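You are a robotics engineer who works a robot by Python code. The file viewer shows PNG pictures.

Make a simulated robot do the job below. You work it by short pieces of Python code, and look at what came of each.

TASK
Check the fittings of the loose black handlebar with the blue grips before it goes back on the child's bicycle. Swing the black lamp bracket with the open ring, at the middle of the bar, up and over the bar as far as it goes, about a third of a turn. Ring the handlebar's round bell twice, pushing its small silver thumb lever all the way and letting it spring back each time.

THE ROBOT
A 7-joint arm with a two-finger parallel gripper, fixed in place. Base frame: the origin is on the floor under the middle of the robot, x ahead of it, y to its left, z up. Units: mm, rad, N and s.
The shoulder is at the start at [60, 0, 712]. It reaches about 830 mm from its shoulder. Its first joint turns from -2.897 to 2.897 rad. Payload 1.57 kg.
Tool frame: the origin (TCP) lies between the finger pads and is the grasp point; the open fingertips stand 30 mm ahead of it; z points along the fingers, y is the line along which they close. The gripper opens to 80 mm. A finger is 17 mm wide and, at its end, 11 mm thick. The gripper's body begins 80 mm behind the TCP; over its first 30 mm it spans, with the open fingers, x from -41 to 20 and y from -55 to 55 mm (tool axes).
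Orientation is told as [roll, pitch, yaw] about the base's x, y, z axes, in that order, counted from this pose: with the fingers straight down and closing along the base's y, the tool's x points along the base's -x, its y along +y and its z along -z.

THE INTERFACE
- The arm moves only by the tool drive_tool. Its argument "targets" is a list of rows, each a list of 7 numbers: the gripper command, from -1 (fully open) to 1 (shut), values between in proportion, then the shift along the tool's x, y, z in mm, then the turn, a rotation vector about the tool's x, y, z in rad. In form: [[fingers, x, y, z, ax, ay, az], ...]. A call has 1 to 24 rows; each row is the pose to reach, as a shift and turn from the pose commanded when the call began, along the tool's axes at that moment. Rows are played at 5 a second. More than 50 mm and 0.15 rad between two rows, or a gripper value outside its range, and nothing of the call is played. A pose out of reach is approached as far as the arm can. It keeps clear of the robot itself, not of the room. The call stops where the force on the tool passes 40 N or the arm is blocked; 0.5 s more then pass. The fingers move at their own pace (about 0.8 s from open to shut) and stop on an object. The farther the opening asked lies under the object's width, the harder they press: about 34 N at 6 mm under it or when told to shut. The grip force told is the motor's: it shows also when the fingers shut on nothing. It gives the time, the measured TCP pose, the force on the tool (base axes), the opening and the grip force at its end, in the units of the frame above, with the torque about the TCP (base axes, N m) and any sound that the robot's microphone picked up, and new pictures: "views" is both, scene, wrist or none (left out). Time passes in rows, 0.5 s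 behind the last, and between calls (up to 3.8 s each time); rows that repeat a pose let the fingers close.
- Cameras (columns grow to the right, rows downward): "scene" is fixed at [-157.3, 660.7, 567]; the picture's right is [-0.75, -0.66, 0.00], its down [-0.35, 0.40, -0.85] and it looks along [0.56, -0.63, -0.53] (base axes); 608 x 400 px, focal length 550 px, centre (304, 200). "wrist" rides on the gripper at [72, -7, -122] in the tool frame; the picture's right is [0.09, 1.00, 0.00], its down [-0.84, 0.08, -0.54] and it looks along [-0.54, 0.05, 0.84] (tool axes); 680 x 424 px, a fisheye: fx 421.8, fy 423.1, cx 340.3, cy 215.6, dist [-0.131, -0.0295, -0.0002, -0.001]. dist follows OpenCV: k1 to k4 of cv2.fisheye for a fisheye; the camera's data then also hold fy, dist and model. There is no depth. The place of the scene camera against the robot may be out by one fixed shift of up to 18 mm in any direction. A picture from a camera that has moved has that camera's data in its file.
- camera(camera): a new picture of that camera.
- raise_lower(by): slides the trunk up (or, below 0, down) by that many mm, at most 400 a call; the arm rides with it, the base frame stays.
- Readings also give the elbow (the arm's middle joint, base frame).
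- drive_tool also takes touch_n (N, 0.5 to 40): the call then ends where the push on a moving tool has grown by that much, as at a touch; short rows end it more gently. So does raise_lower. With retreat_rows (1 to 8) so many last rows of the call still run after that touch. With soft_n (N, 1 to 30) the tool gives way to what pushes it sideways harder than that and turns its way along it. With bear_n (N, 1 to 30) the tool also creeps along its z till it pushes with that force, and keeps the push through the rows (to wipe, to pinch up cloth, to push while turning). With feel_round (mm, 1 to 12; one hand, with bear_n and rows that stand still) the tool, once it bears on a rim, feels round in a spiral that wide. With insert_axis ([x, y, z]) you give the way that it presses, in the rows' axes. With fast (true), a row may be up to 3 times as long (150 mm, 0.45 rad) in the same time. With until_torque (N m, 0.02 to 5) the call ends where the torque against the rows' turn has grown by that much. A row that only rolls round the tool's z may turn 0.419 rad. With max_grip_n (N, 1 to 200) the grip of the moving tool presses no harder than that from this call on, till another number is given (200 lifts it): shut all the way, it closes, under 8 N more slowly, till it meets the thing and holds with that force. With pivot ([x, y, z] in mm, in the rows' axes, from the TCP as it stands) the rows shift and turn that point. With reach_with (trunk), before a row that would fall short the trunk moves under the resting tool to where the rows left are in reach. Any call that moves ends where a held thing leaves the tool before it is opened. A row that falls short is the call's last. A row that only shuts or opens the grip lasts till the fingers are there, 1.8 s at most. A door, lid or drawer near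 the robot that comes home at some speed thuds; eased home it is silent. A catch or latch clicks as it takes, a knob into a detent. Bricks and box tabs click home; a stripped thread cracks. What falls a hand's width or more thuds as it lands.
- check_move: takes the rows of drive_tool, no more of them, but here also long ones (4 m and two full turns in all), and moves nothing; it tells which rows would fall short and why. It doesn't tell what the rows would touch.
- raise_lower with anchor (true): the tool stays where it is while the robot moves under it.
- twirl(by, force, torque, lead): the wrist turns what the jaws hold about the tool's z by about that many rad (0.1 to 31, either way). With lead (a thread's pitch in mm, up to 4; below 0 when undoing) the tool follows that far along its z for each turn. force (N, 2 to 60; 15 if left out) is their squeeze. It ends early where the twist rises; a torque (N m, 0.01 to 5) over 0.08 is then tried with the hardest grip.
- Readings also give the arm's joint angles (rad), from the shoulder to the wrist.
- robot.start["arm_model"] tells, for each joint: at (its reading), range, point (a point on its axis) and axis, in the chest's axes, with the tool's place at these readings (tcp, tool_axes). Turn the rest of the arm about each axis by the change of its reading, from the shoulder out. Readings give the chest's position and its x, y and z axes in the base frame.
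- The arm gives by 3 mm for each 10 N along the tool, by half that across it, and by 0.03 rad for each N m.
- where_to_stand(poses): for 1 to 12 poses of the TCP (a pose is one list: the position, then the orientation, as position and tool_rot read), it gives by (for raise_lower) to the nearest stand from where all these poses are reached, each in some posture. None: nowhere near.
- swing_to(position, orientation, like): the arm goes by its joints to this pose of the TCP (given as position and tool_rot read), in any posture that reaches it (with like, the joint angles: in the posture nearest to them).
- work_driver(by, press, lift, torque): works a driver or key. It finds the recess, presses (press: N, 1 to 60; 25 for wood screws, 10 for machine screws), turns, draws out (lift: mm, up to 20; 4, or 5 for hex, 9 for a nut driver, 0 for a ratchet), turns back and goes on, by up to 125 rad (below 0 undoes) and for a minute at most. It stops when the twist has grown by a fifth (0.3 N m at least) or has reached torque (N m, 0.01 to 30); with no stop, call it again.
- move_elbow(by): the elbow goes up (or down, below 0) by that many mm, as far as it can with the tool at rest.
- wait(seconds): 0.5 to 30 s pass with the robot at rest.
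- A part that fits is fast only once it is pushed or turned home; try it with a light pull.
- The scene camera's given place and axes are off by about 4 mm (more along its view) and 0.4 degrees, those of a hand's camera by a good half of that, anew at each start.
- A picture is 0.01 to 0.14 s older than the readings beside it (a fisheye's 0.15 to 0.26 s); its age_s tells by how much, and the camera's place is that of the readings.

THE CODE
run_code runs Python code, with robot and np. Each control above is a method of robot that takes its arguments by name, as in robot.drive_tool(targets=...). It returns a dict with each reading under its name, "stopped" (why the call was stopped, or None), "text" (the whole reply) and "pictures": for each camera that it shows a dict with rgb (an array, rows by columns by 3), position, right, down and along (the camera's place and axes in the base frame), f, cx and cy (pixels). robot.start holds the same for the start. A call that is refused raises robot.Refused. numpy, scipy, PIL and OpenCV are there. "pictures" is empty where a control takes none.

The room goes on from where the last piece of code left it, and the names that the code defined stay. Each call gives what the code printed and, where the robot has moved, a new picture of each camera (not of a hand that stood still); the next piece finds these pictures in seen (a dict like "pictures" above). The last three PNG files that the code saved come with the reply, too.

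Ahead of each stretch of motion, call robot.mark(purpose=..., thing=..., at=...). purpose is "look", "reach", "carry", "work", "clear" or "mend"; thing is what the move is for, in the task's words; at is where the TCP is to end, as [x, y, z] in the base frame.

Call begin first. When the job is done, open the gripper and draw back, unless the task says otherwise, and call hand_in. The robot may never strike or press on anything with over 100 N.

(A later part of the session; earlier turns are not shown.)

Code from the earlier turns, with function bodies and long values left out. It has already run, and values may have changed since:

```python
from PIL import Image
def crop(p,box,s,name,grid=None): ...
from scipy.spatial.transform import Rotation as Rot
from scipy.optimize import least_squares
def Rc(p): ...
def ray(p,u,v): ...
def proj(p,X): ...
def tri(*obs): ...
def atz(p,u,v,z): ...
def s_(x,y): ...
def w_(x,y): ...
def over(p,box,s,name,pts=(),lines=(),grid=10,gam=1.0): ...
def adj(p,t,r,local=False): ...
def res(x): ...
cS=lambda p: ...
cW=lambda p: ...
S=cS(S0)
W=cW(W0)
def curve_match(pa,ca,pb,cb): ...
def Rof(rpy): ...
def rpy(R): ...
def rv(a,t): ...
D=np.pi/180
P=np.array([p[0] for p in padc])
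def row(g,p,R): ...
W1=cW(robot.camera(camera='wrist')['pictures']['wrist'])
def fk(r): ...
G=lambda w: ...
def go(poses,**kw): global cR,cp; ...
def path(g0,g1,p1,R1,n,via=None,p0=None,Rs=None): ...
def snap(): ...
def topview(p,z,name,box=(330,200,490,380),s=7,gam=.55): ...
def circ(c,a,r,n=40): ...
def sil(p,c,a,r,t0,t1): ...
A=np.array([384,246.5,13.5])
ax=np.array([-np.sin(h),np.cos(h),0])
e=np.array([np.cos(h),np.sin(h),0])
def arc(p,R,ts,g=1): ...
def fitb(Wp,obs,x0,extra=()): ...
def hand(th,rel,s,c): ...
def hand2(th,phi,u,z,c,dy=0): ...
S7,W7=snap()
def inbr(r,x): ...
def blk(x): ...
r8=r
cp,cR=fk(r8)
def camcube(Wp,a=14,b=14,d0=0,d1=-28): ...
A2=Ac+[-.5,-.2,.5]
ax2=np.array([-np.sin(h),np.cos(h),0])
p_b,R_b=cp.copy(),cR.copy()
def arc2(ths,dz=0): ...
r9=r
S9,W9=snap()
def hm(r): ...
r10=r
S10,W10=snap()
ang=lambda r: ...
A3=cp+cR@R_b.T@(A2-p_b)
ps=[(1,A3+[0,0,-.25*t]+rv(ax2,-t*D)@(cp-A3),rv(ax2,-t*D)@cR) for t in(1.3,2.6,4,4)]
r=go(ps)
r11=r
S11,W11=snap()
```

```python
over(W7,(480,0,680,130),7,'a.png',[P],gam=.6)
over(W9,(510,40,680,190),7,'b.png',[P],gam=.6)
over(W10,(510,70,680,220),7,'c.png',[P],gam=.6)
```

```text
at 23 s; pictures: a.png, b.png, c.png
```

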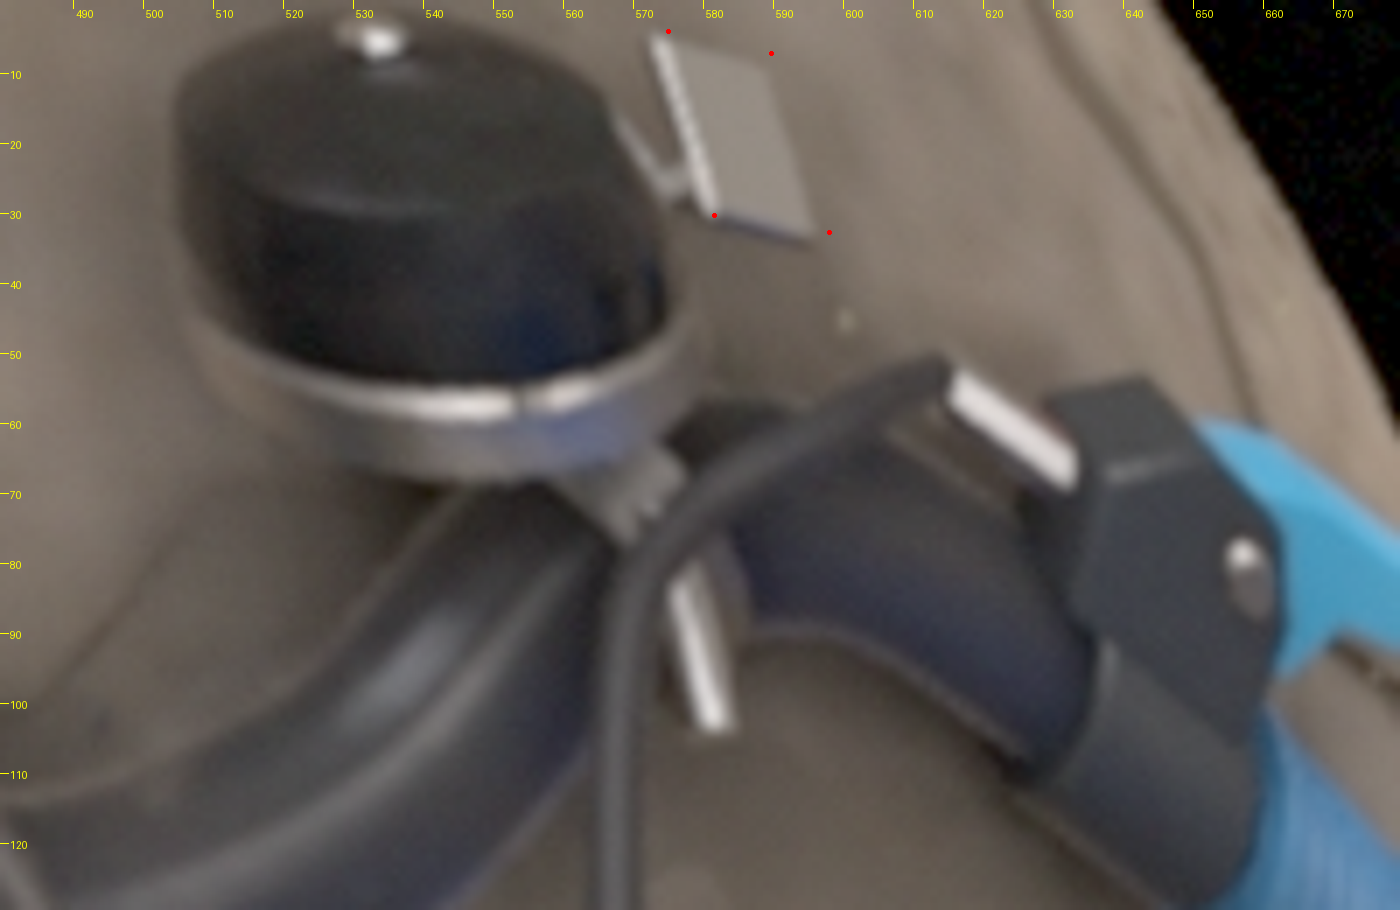

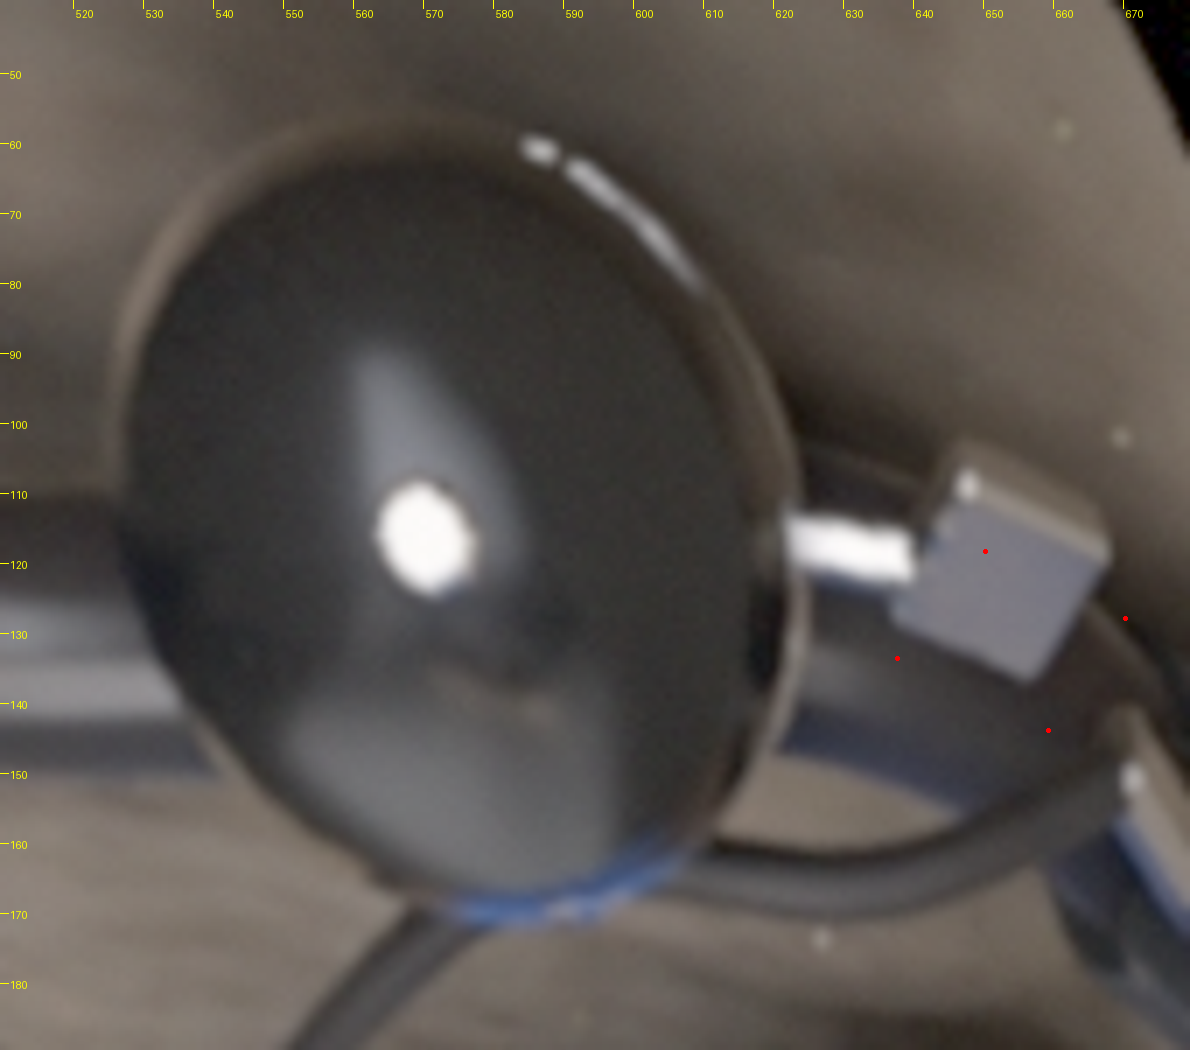

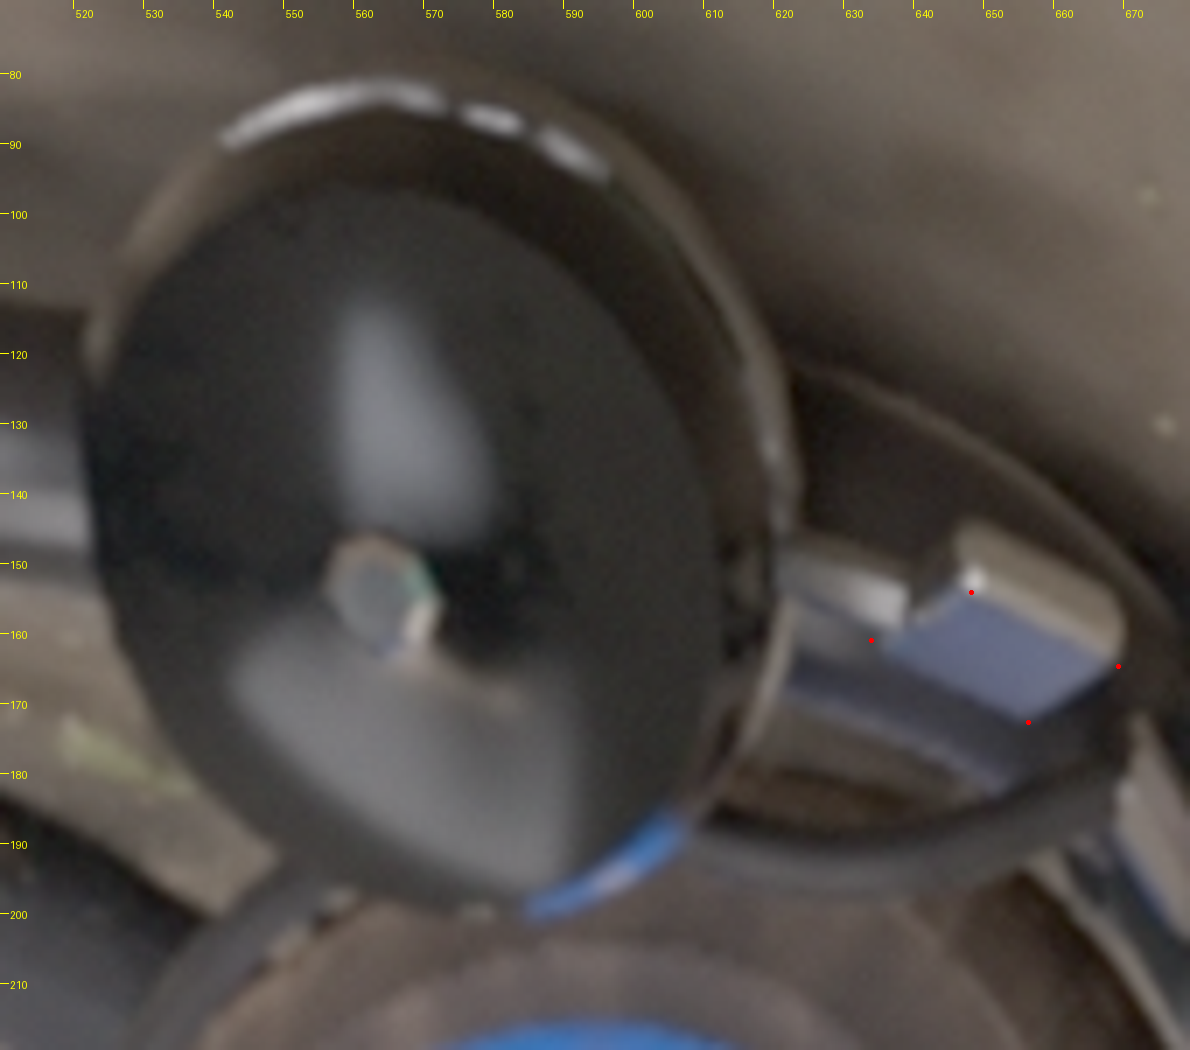

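```python
rim=[(S,[(223,303.5),(225,311.5),(230,320),(235,325.5)]),(W1,[(327,192.5),(333,187),(338.5,176),(340.5,160),(339,150)]),(W,[(326,152.5),(333.5,147),(339,138),(340,122)]),(W7,[(510,47.5),(522,54),(545,57.5),(562,55),(575,47)])]
nut=tri((S,244.3,305.5),(W,309,125.7),(W1,301.8,163),(W7,532.5,4.7));print(nut);nut=nut[0]
def bf(x):
    a=np.array([np.cos(x[1])*np.cos(x[0]),np.cos(x[1])*np.sin(x[0]),np.sin(x[1])]);return nut-x[2]*a,a,x[3]
def f(x):
    C=circ(*bf(x),1500);o=[]
    for p,us in rim:
        q=proj(p,C);o+=[np.linalg.norm(q-u,axis=1).min() for u in us]
    return o
s=least_squares(f,[-2.19,.44,21,24],diff_step=1e-3);bc,ba,br=bf(s.x);print(s.x[:2]/D,s.x[2:],bc,ba,s.fun)
pc=P.mean(0);d=pc-bc;print('pad',pc,'axial',d@ba,'radial',d-(d@ba)*ba,np.linalg.norm(d-(d@ba)*ba))
sg=1 if np.cross(ba,d)[2]<0 else -1
for t in(0,10,20,30,40):print(t,bc+rv(ba,sg*t*D)@d)
print('tyre');
for z in(120,150,180):print(atz(W,459,135,z),atz(W1,484,190,z),atz(W,490,107,z),atz(W1,520,145,z))
over(W1,(280,100,410,220),7,'a.png',[P],[circ(bc,ba,br)],gam=.6)
over(S,(195,280,275,360),10,'b.png',[P],[circ(bc,ba,br)],gam=.6)
```

```text
(array([277.565, 295.332,  35.063]), [0.9, 1.0, 0.3, 0.6])
[-119.808   35.857] [20.262 22.288] [285.728 309.581  23.194] [-0.403 -0.703  0.586] [0.546 0.553 0.057 0.351 0.086 0.172 0.691 0.791 0.237 0.043 0.25  0.38
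 0.469 1.06  1.059 0.136 0.565 0.168]
pad [249.682 326.725  26.262] axial 4.262485779122763 radial [-34.328  20.142   0.571] 39.805316443264836
0 [249.682 326.725  26.262]
10 [248.085 322.967  20.652]
20 [247.58  318.712  15.195]
30 [248.181 314.088  10.057]
40 [249.872 309.235   5.394]
tyre
[238.894 410.389 120.   ] [241.912 404.743 120.   ] [212.491 430.696 120.   ] [210.615 420.374 120.   ]
[228.074 400.006 150.   ] [226.352 390.853 150.   ] [204.482 418.151 150.   ] [199.735 404.147 150.   ]
[217.254 389.623 180.   ] [210.791 376.963 180.   ] [196.472 405.607 180.   ] [188.855 387.919 180.   ]
at 23 s; pictures: a.png, b.png
```

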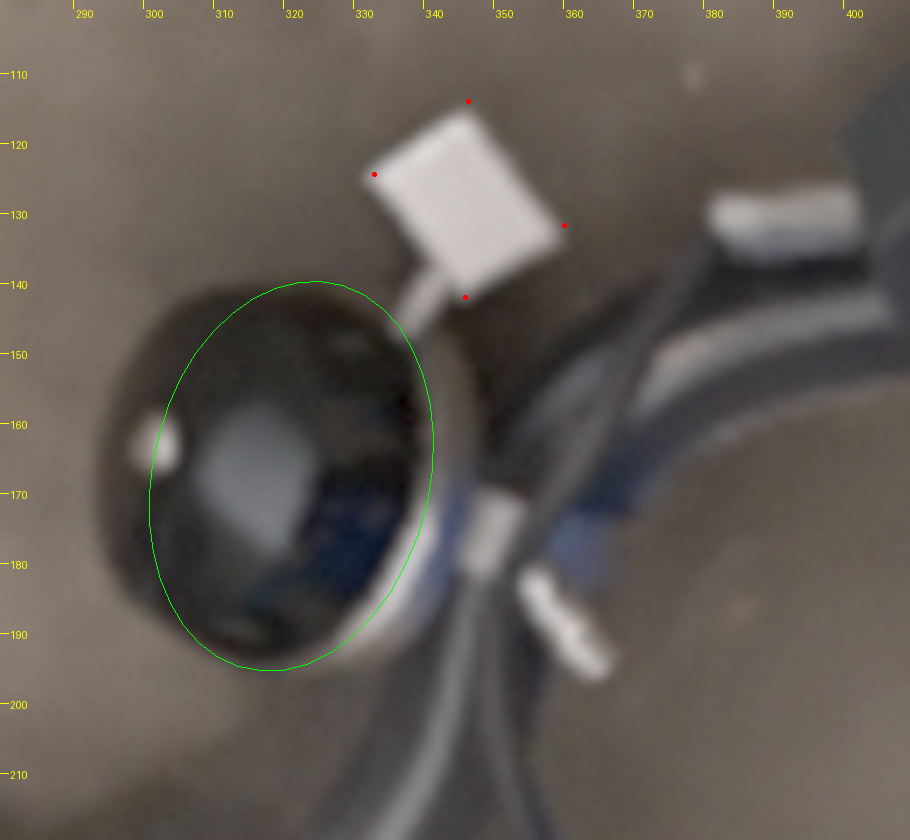

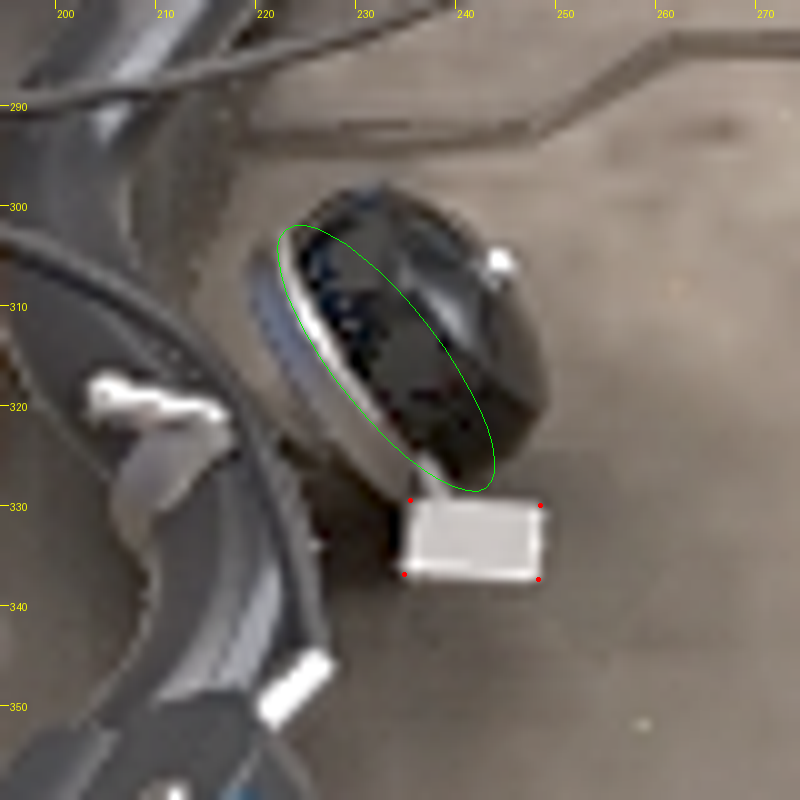

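```python
pf,Rf=fk(r11);t0=pf+30*Rf[:,2]
Rb=Rof([0,0,58*D]);t3=np.array([243,325,50.])
ps=[(G(52),cp+[0,0,2],cR)]
for d in(6,16,28): ps.append((G(52),pf-d*Rf[:,2],Rf))
n1=len(ps)
ta=t0-28*Rf[:,2];c1=ta-45*Rf[:,2];c2=t3+[0,-8,45]
w=Rot.from_matrix(Rf.T@Rb).as_rotvec();N=13
for i in range(1,N+1):
    t=i/N;s=t+.25*t*(1-t)*(t>0);k=.6*t+.4*t*t*(3-2*t)
    tp=(1-s)**3*ta+3*s*(1-s)**2*c1+3*s*s*(1-s)*c2+s**3*t3;R=Rf@Rot.from_rotvec(w*k).as_matrix()
    ps.append((G(52*np.clip(1-(i-1)/7,0,1)),tp-30*R[:,2],R))
for g,p,R in ps:
    tp=p+30*R[:,2];print(round(g,2),tp,'rad %.0f along %.0f'%((tp-A)@e,(tp-A)@ax),'cam',p+R@[95,-7,-135])
print(robot.check_move(targets=[row(*q) for q in ps])['text'])
robot.mark(purpose='clear',thing='black lamp bracket',at=list(ps[n1-1][1]))
r=go(ps[:n1])
if not r['stopped']:
    robot.mark(purpose='reach',thing="bell's silver thumb lever",at=list(ps[-1][1]))
    r=go(ps[n1:])
S12,W12=snap();r12=r
over(W12,(200,20,520,260),4,'a.png',[P],gam=.6)
over(S12,(170,200,330,380),6,'b.png',[P],gam=.6)
```

```text
-0.3 [341.958 240.945  53.242] rad -41 along 10 cam [163.889 175.555  35.51 ]
-0.3 [338.281 240.601  58.646] rad -45 along 11 cam [160.747 174.505  38.344]
-0.3 [329.339 238.448  62.573] rad -54 along 13 cam [151.806 172.352  42.27 ]
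-0.3 [318.61  235.865  67.284] rad -65 along 14 cam [141.076 169.768  46.982]
-0.3 [307.338 235.66   72.057] rad -75 along 18 cam [130.987 164.067  63.476]
-0.11 [296.815 239.736  76.062] rad -84 along 26 cam [122.982 161.979  81.977]
0.07 [287.137 246.877  79.149] rad -90 along 36 cam [117.638 162.871 101.782]
0.26 [278.376 256.037  81.207] rad -95 along 48 cam [115.386 166.261 122.119]
0.44 [270.581 266.328  82.159] rad -98 along 60 cam [116.451 171.763 142.162]
0.63 [263.78  277.006  81.961] rad -101 along 72 cam [120.81  179.025 161.071]
0.81 [257.985 287.458  80.597] rad -102 along 84 cam [128.193 187.678 178.049]
1.0 [253.188 297.192  78.079] rad -103 along 95 cam [138.095 197.297 192.418]
1.0 [249.367 305.828  74.439] rad -104 along 105 cam [149.83  207.388 203.671]
1.0 [246.489 313.082  69.733] rad -104 along 112 cam [162.594 217.387 211.518]
1.0 [244.507 318.76   64.03 ] rad -103 along 118 cam [175.531 226.686 215.898]
1.0 [243.365 322.748  57.42 ] rad -103 along 122 cam [187.795 234.663 216.957]
1.0 [243. 325.  50.] rad -102 along 125 cam [198.594 240.726 215.   ]
every row is in reach
time: 23.8
position: [294.4, 228.3, 81.5]
tool_rot: [-0.366, -1.148, 0.633]
force: [-0.3, 0.0, 0.0]
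moment: [0.01, 0.03, -0.02]
gripper_width: 52.4
gripper_force: 0.0
joint angles: [-0.681, -0.377, -0.38, 1.407, -1.667, -0.791, 1.754]
elbow: [-11.8, -44.7, 341.2]
joints allow a turn about the tool's z of: [1.222, -5.236]
trunk travel left (down, up): [-5.0, 985.0]
chest position: [0.5, -1.0, 628.7]
chest axes: [[1.0, 0.0, 0.0], [0.0, 1.0, 0.0], [0.0, 0.0, 1.0]]
cmd [291.785 229.405  79.063] [-21.28  -65.08   36.781] fk [294.191 228.574  80.733] [-20.994 -65.87   36.463]
time: 26.7
position: [243.7, 323.3, 81.9]
tool_rot: [-0.003, -0.012, 1.017]
force: [0.5, -0.5, -1.0]
moment: [0.01, -0.02, -0.01]
gripper_width: 0.0
gripper_force: 26.6
joint angles: [-0.632, 0.148, -0.492, 1.44, 0.065, -1.562, 0.103]
elbow: [107.4, 51.3, 335.8]
joints allow a turn about the tool's z of: [2.967, -3.142]
trunk travel left (down, up): [-5.0, 985.0]
chest position: [0.5, -1.0, 628.7]
chest axes: [[1.0, 0.0, 0.0], [0.0, 1.0, 0.0], [0.0, 0.0, 1.0]]
cmd [243. 325.  80.] [-0.  0. 58.] fk [243.07  323.453  80.645] [-0.214 -0.513 58.233]
at 27 s; pictures: scene, wrist, a.png, b.png
```

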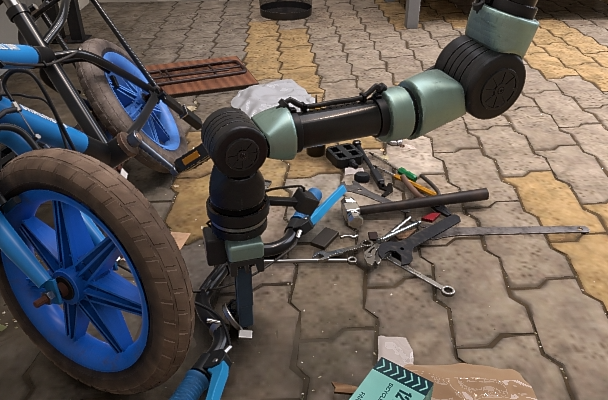

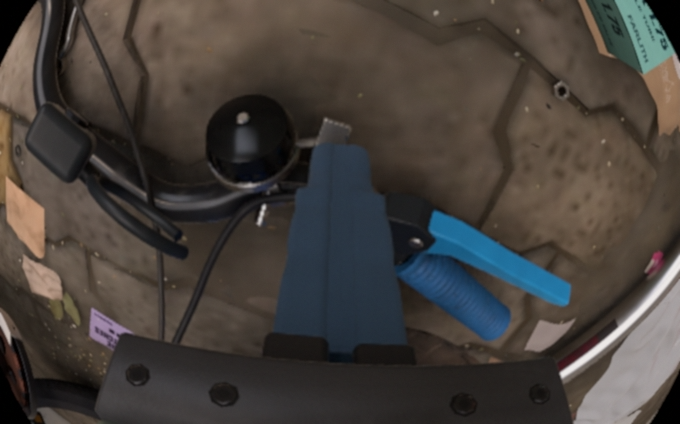

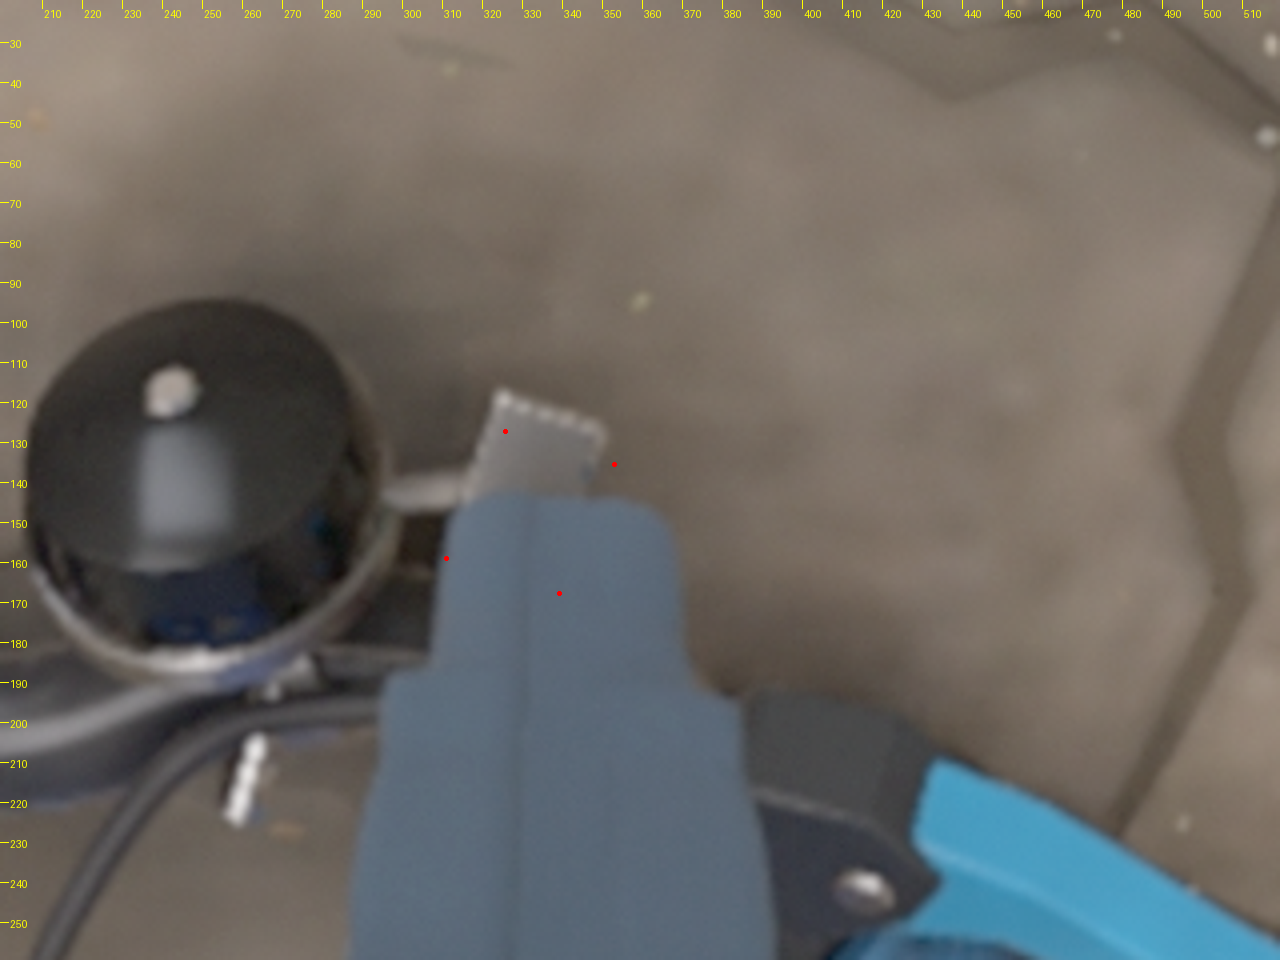

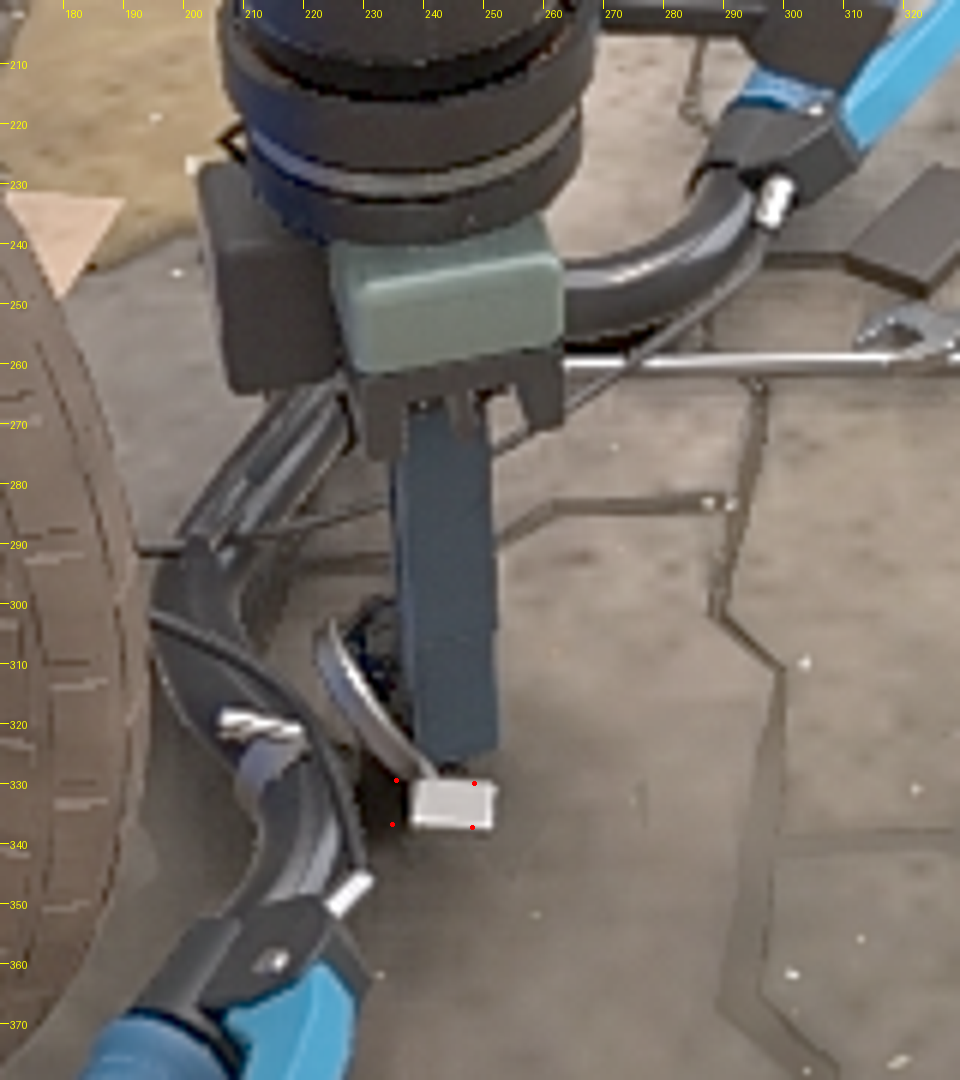

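```python
q0=tri((W12,323.5,117.5),(S12,251.5,329.8));q1=tri((W12,351.5,126),(S12,251.7,337.5));print(q0,q1,P[:2])
sh=((q0[0]-P[0])+(q1[0]-P[1]))/2;print(sh);sh[2]=0
pc2=pc+sh;bc2=bc+sh
def press(z):
    d=max(0,26.5-z);q=pc2+Rb[:,1]*(2-.1*d)+Rb[:,0]*.68*d;return np.array([q[0],q[1],z+30])
def padat(t): return (np.vstack([P,P[:1]])-bc)@rv(ba,sg*t*D).T+bc2
robot.mark(purpose='work',thing="bell's silver thumb lever",at=list(press(10)))
r=go([(1,press(z),Rb) for z in(42,34,28,24,20,17,15,15,15)],touch_n=15)
S13,W13=snap();r13=r
over(W13,(170,60,500,300),4,'a.png',[],[padat(20)],gam=.6)
over(S13,(180,270,300,380),9,'b.png',[],[padat(0),padat(20),padat(30)],gam=.6)
```

```text
(array([246.797, 312.375,  24.003]), [0.1, 0.1]) (array([237.148, 321.636,  23.778]), [0.4, 0.4]) [[247.706 316.49   26.058]
 [238.575 325.659  25.821]]
[-1.168 -4.07  -2.049]
time: 29.0
position: [245.5, 316.3, 47.3]
tool_rot: [-0.006, -0.012, 1.016]
force: [1.6, -0.4, 2.1]
mean force: [0.62, -0.71, 1.77]
moment: [0.01, -0.07, -0.03]
gripper_width: 0.0
gripper_force: 26.4
joint angles: [-0.628, 0.148, -0.49, 1.321, 0.063, -1.442, 0.093]
elbow: [107.4, 51.3, 335.8]
joints allow a turn about the tool's z of: [2.967, -3.142]
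trunk travel left (down, up): [-5.0, 985.0]
chest position: [0.4, -1.0, 628.7]
chest axes: [[1.0, 0.0, 0.0002], [0.0, 1.0, 0.0001], [-0.0002, -0.0001, 1.0]]
cmd [243.649 316.474  45.   ] [ 0.  0. 58.] fk [245.213 316.261  45.368] [-0.336 -0.604 58.037]
at 29 s; pictures: scene, wrist, a.png, b.png
```

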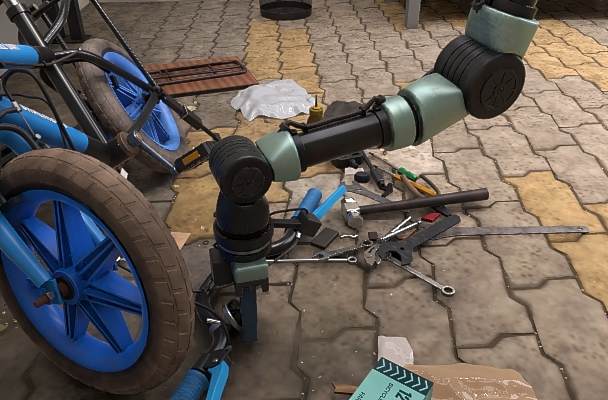

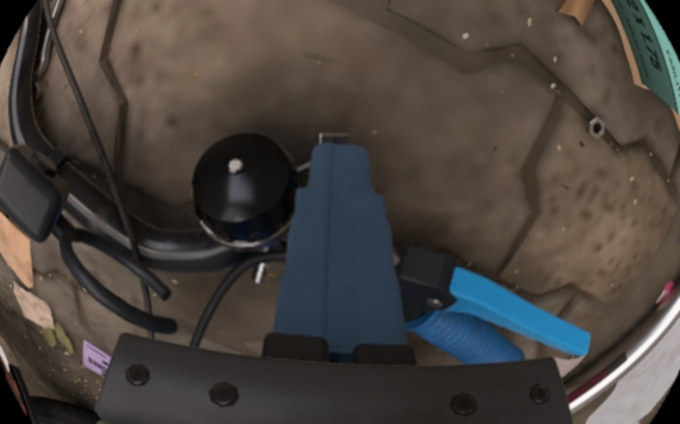

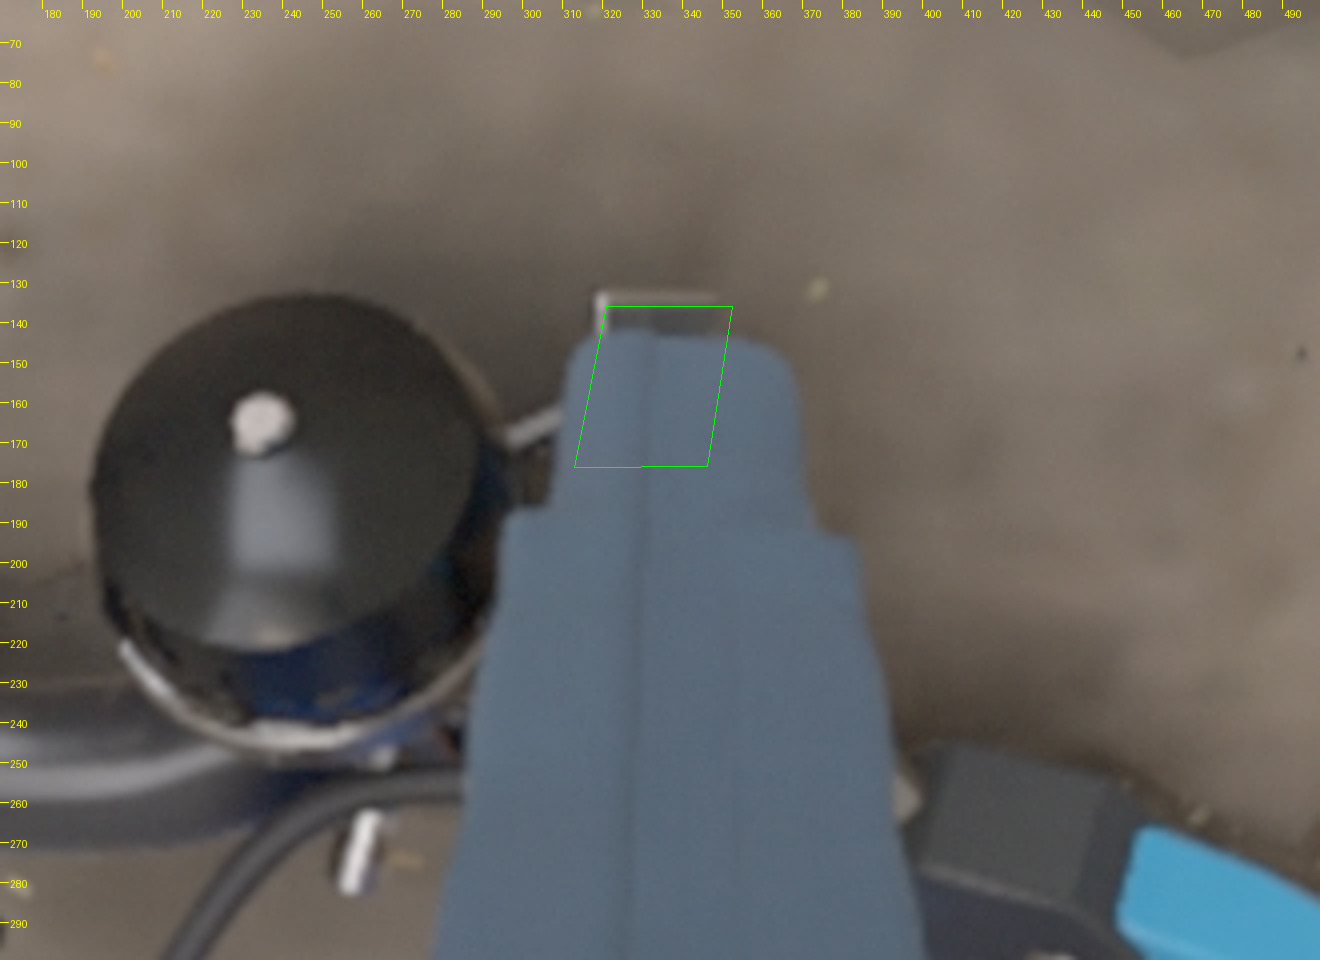

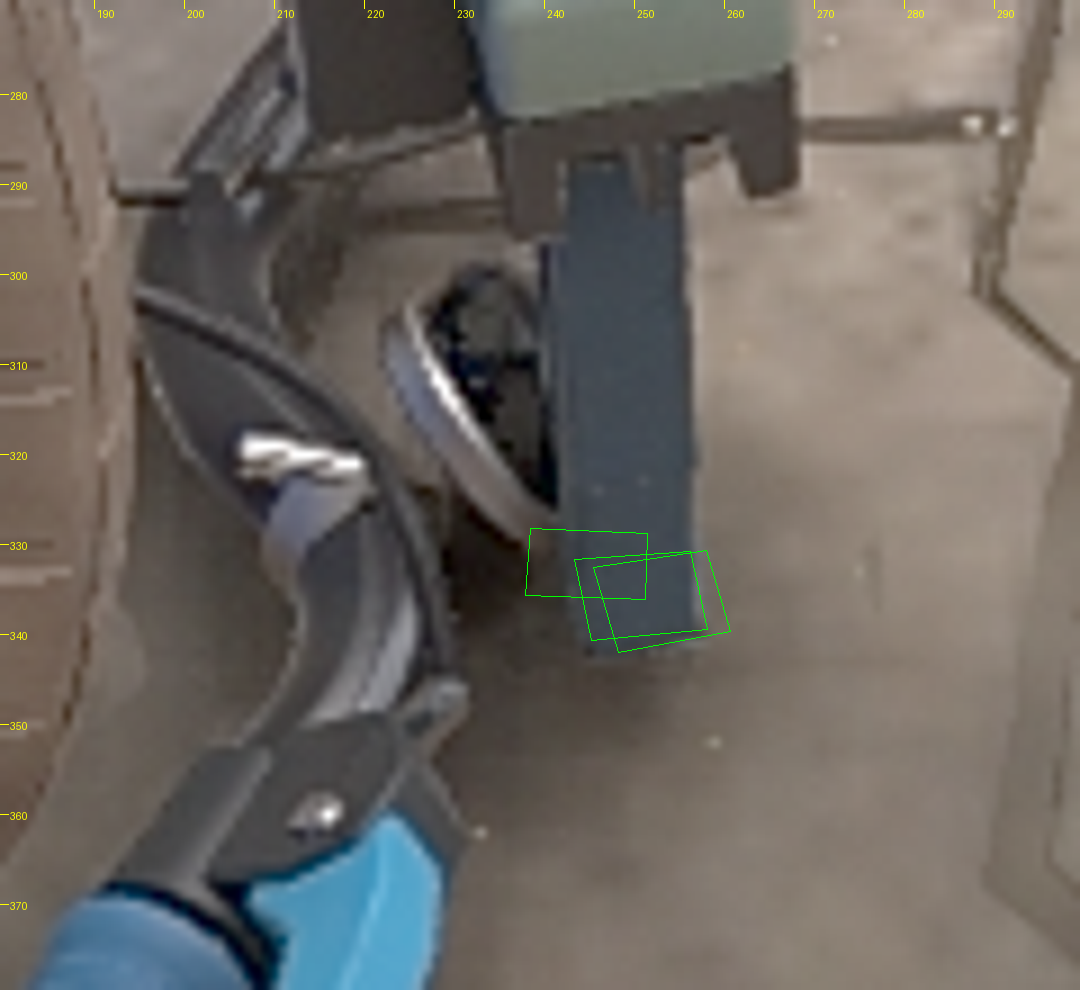

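```python
r=go([(1,press(z),Rb) for z in(12.5,10.5,10.5,10.5)],touch_n=15)
S14,W14=snap();r14=r
over(W14,(170,60,500,300),4,'a.png',[],[padat(30)],gam=.6)
over(S14,(180,270,300,380),9,'b.png',[],[padat(30)],gam=.6)
```

```text
time: 30.0
position: [243.4, 315.0, 42.9]
tool_rot: [-0.003, -0.015, 1.017]
force: [0.2, 3.2, 3.9]
mean force: [0.03, 2.37, 2.96]
moment: [0.08, 0.0, 0.03]
gripper_width: 0.0
gripper_force: 27.1
joint angles: [-0.623, 0.14, -0.49, 1.319, 0.061, -1.428, 0.084]
elbow: [108.3, 50.4, 334.9]
joints allow a turn about the tool's z of: [2.967, -3.142]
trunk travel left (down, up): [-5.0, 985.0]
chest position: [0.5, -1.1, 628.7]
chest axes: [[1.0, 0.0, 0.0001], [0.0, 1.0, 0.0003], [-0.0001, -0.0003, 1.0]]
heard: thud
cmd [242.409 313.641  40.5  ] [ 0.  0. 58.] fk [244.591 314.667  42.14 ] [-0.222 -0.872 58.276]
at 30 s; pictures: scene, wrist, a.png, b.png
```

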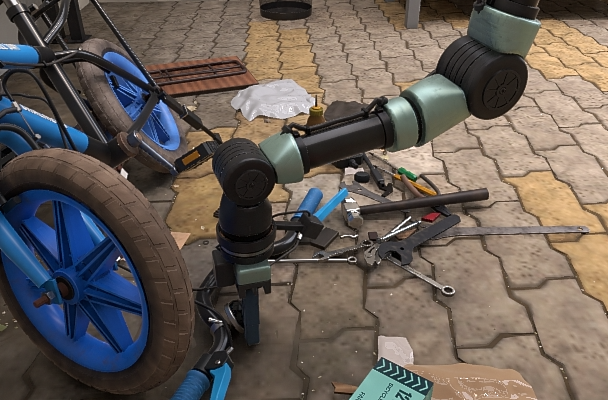

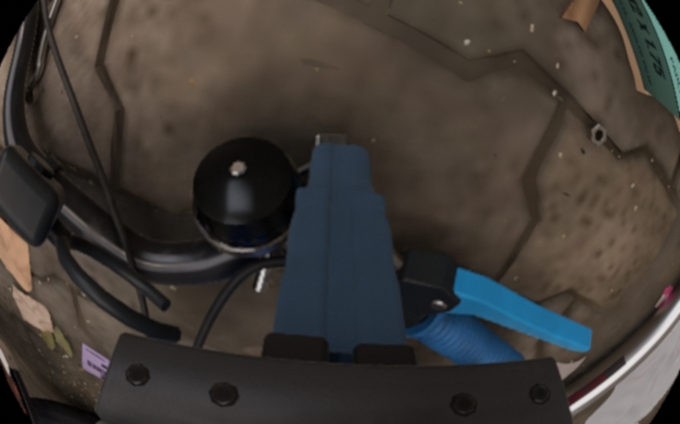

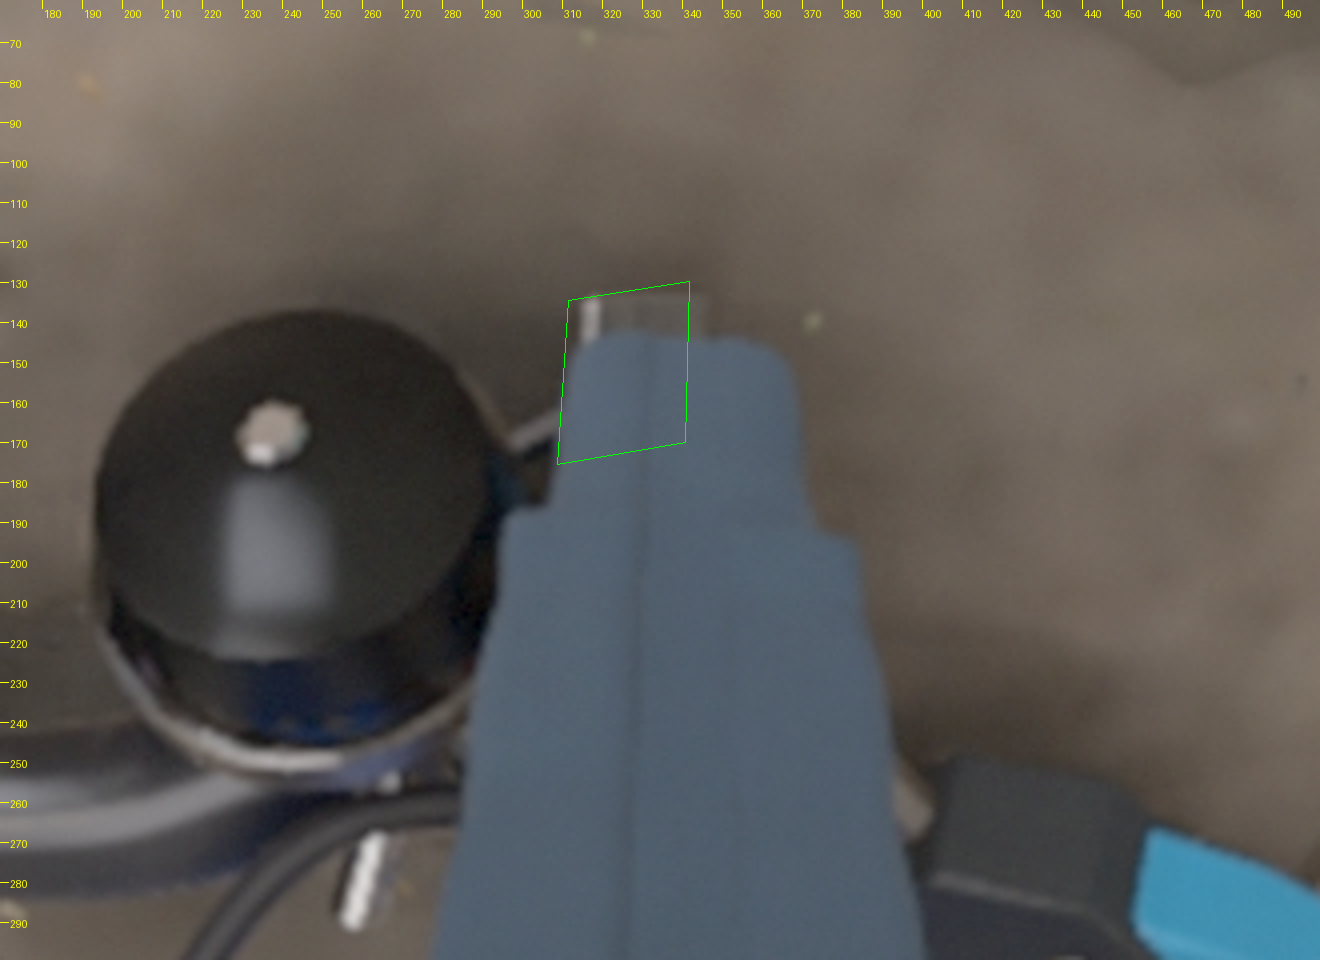

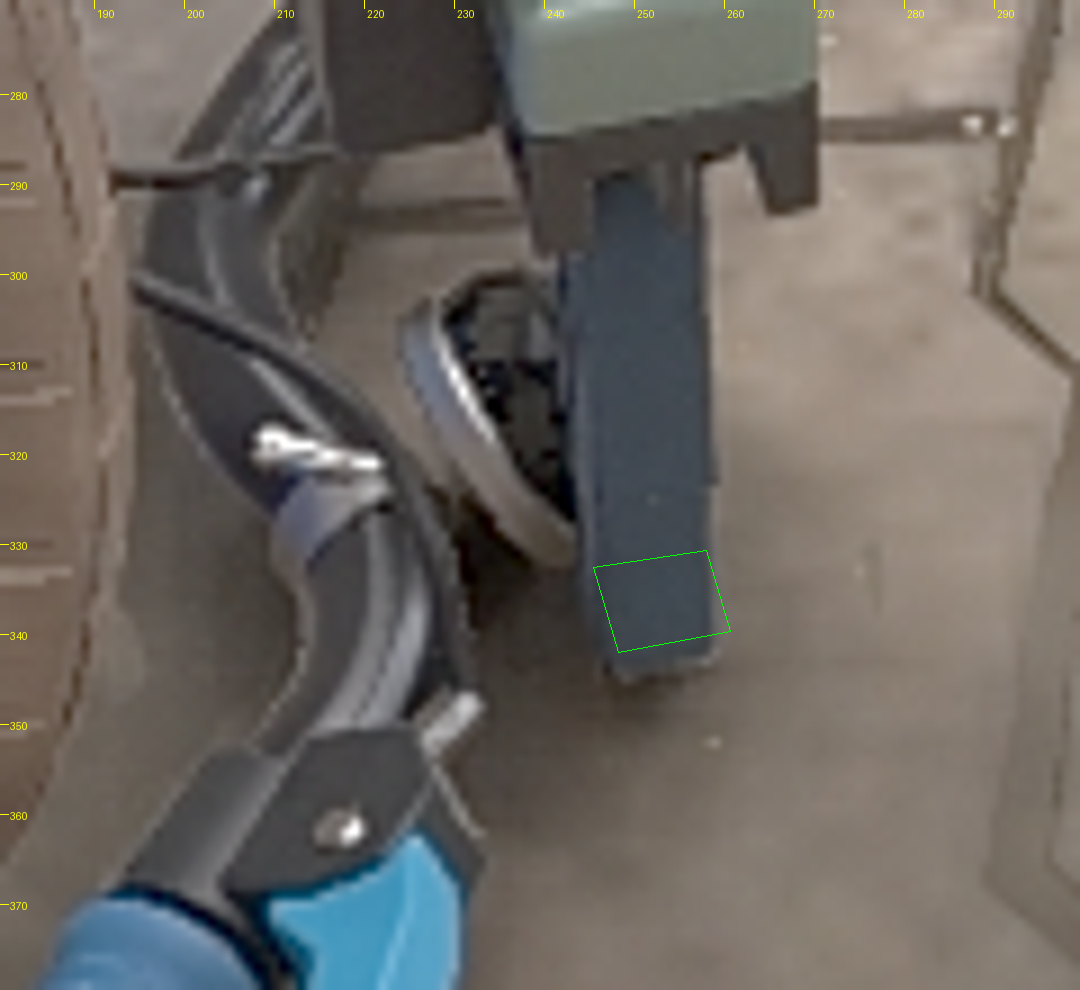

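```python
HB={'nut':atz(W12,242.5,117.3,35.5),'screw':tri((W12,258.7,222.5),(S12,207.7,319))[0],'piv':tri((W12,415.5,242),(S12,214.3,359.8))[0],
    'lev':tri((W12,433,209),(S12,222.8,360))[0],'rout':tri((W12,184,254),(S12,212,278.5))[0]}
print(HB)
pad0=np.array([q0[0],q1[0]]);bcz=bc2+[0,0,-1.5]
def fitl(Wp,Sp,ow,os_,opad):
    def f(x):
        Q=Rot.from_rotvec(x[:3]).as_matrix();T=lambda X:(X-bc2)@Q.T+bc2+x[3:6];o=[]
        for k,u in ow.items():o+=list(proj(Wp,T(HB[k])+x[7:10])[0]-u)
        for k,u in os_.items():o+=list(2*(proj(Sp,T(HB[k]))[0]-u))
        o+=list((proj(Wp,T((pad0-bcz)@rv(ba,sg*x[6]).T+bcz)+x[7:10])-opad).ravel())
        return o+list(x[7:10])
    s=least_squares(f,[0]*6+[.3,0,0,0]);print('bar roll',-s.x[:3]@ax/D,'lever',s.x[6]/D,'rms',np.sqrt(np.mean(s.fun**2)))
fitl(W13,S13,{'nut':(235,165),'screw':(257,280),'piv':(434,303),'lev':(456,266),'rout':(174,327)},{'screw':(207.5,319),'piv':(214.5,360),'lev':(223,360)},[(319,132),(351,132.5)])
fitl(W14,S14,{'nut':(237.5,167.5),'screw':(257.5,289),'piv':(438,304.5),'lev':(457.5,266.5),'rout':(177,333)},{'screw':(209.3,318.3),'piv':(217.3,361.7),'lev':(225.5,362.3)},[(316,133.5),(346,132)])
for rr,t in((r13,21),(r14,25)):
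    tg=np.cross(ba*sg,rv(ba,sg*t*D)@(pc-bc));tg/=np.linalg.norm(tg);print(-np.array(rr['mean force'])@tg)
ims=[Image.fromarray((255*(w['rgb']/255.)**.5).astype(np.uint8)).crop((275,105,365,185)).resize((540,480),Image.BICUBIC) for w in(W12,W13,W14)]
im=Image.new('RGB',(1620,480));[im.paste(a,(540*i,0)) for i,a in enumerate(ims)];im.save('a.png')
```

```text
{'nut': array([275.331, 292.246,  35.5  ]), 'screw': array([298.6  , 343.186,  32.758]), 'piv': array([233.555, 385.587,  37.757]), 'lev': array([222.885, 376.207,  34.974]), 'rout': array([311.462, 318.82 ,  79.759])}
bar roll 2.473043622608519 lever 21.80090187322426 rms 2.6012817617623654
bar roll 8.442892189626145 lever 25.033880421338722 rms 2.475933336342168
0.8741690055826292
3.768739149343119
at 30 s; pictures: a.png
```

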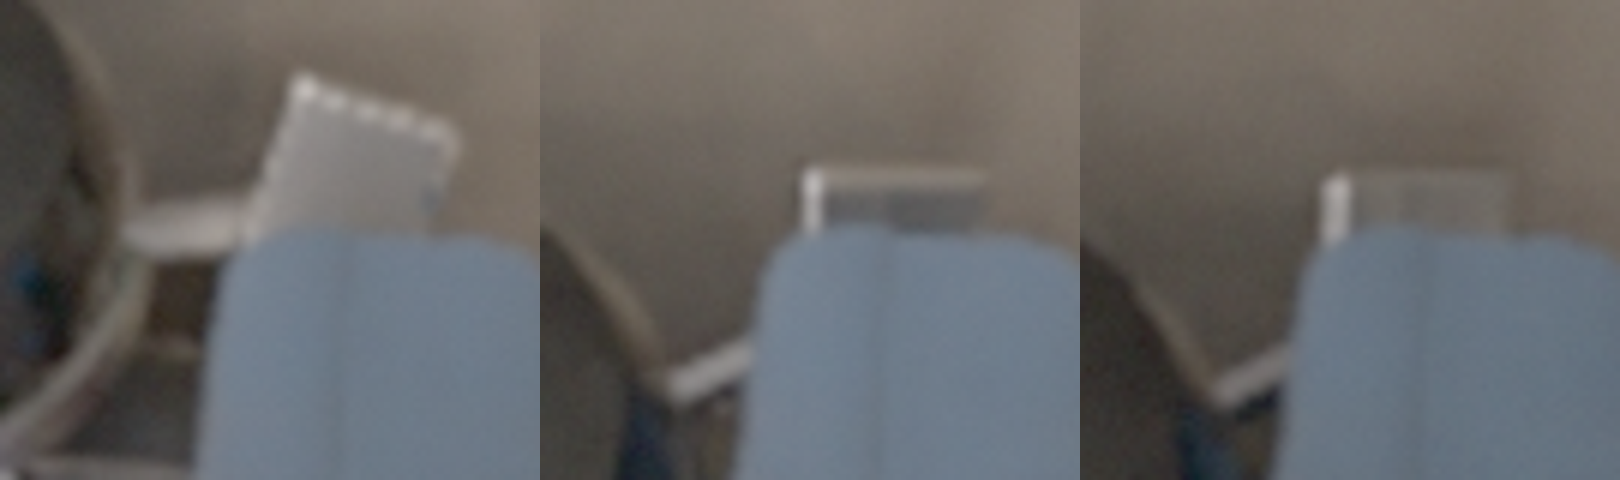

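```python
robot.mark(purpose='clear',thing="bell's silver thumb lever",at=list(press(34)))
r=go([(1,press(z),Rb) for z in(15,27,34)])
S15,W15=snap();r15=r
over(W15,(170,60,500,300),4,'a.png',[],[padat(0)],gam=.6)
over(S15,(180,270,300,380),9,'b.png',[],[padat(0)],gam=.6)
```

```text
time: 30.9
position: [247.0, 324.4, 64.3]
tool_rot: [-0.004, -0.012, 1.016]
force: [-0.2, -0.1, 0.4]
moment: [-0.03, -0.01, -0.01]
gripper_width: 0.0
gripper_force: 26.8
joint angles: [-0.634, 0.164, -0.492, 1.365, 0.072, -1.499, 0.099]
elbow: [112.3, 54.3, 338.3]
joints allow a turn about the tool's z of: [2.967, -3.142]
trunk travel left (down, up): [-5.0, 985.0]
chest position: [0.5, -1.0, 628.7]
chest axes: [[1.0, 0.0, 0.0], [0.0, 1.0, 0.0], [0.0, 0.0, 1.0]]
cmd [246.818 323.716  64.   ] [ 0.  0. 58.] fk [247.255 323.984  63.702] [-0.238 -0.65  58.268]
at 31 s; pictures: scene, wrist, a.png, b.png
```

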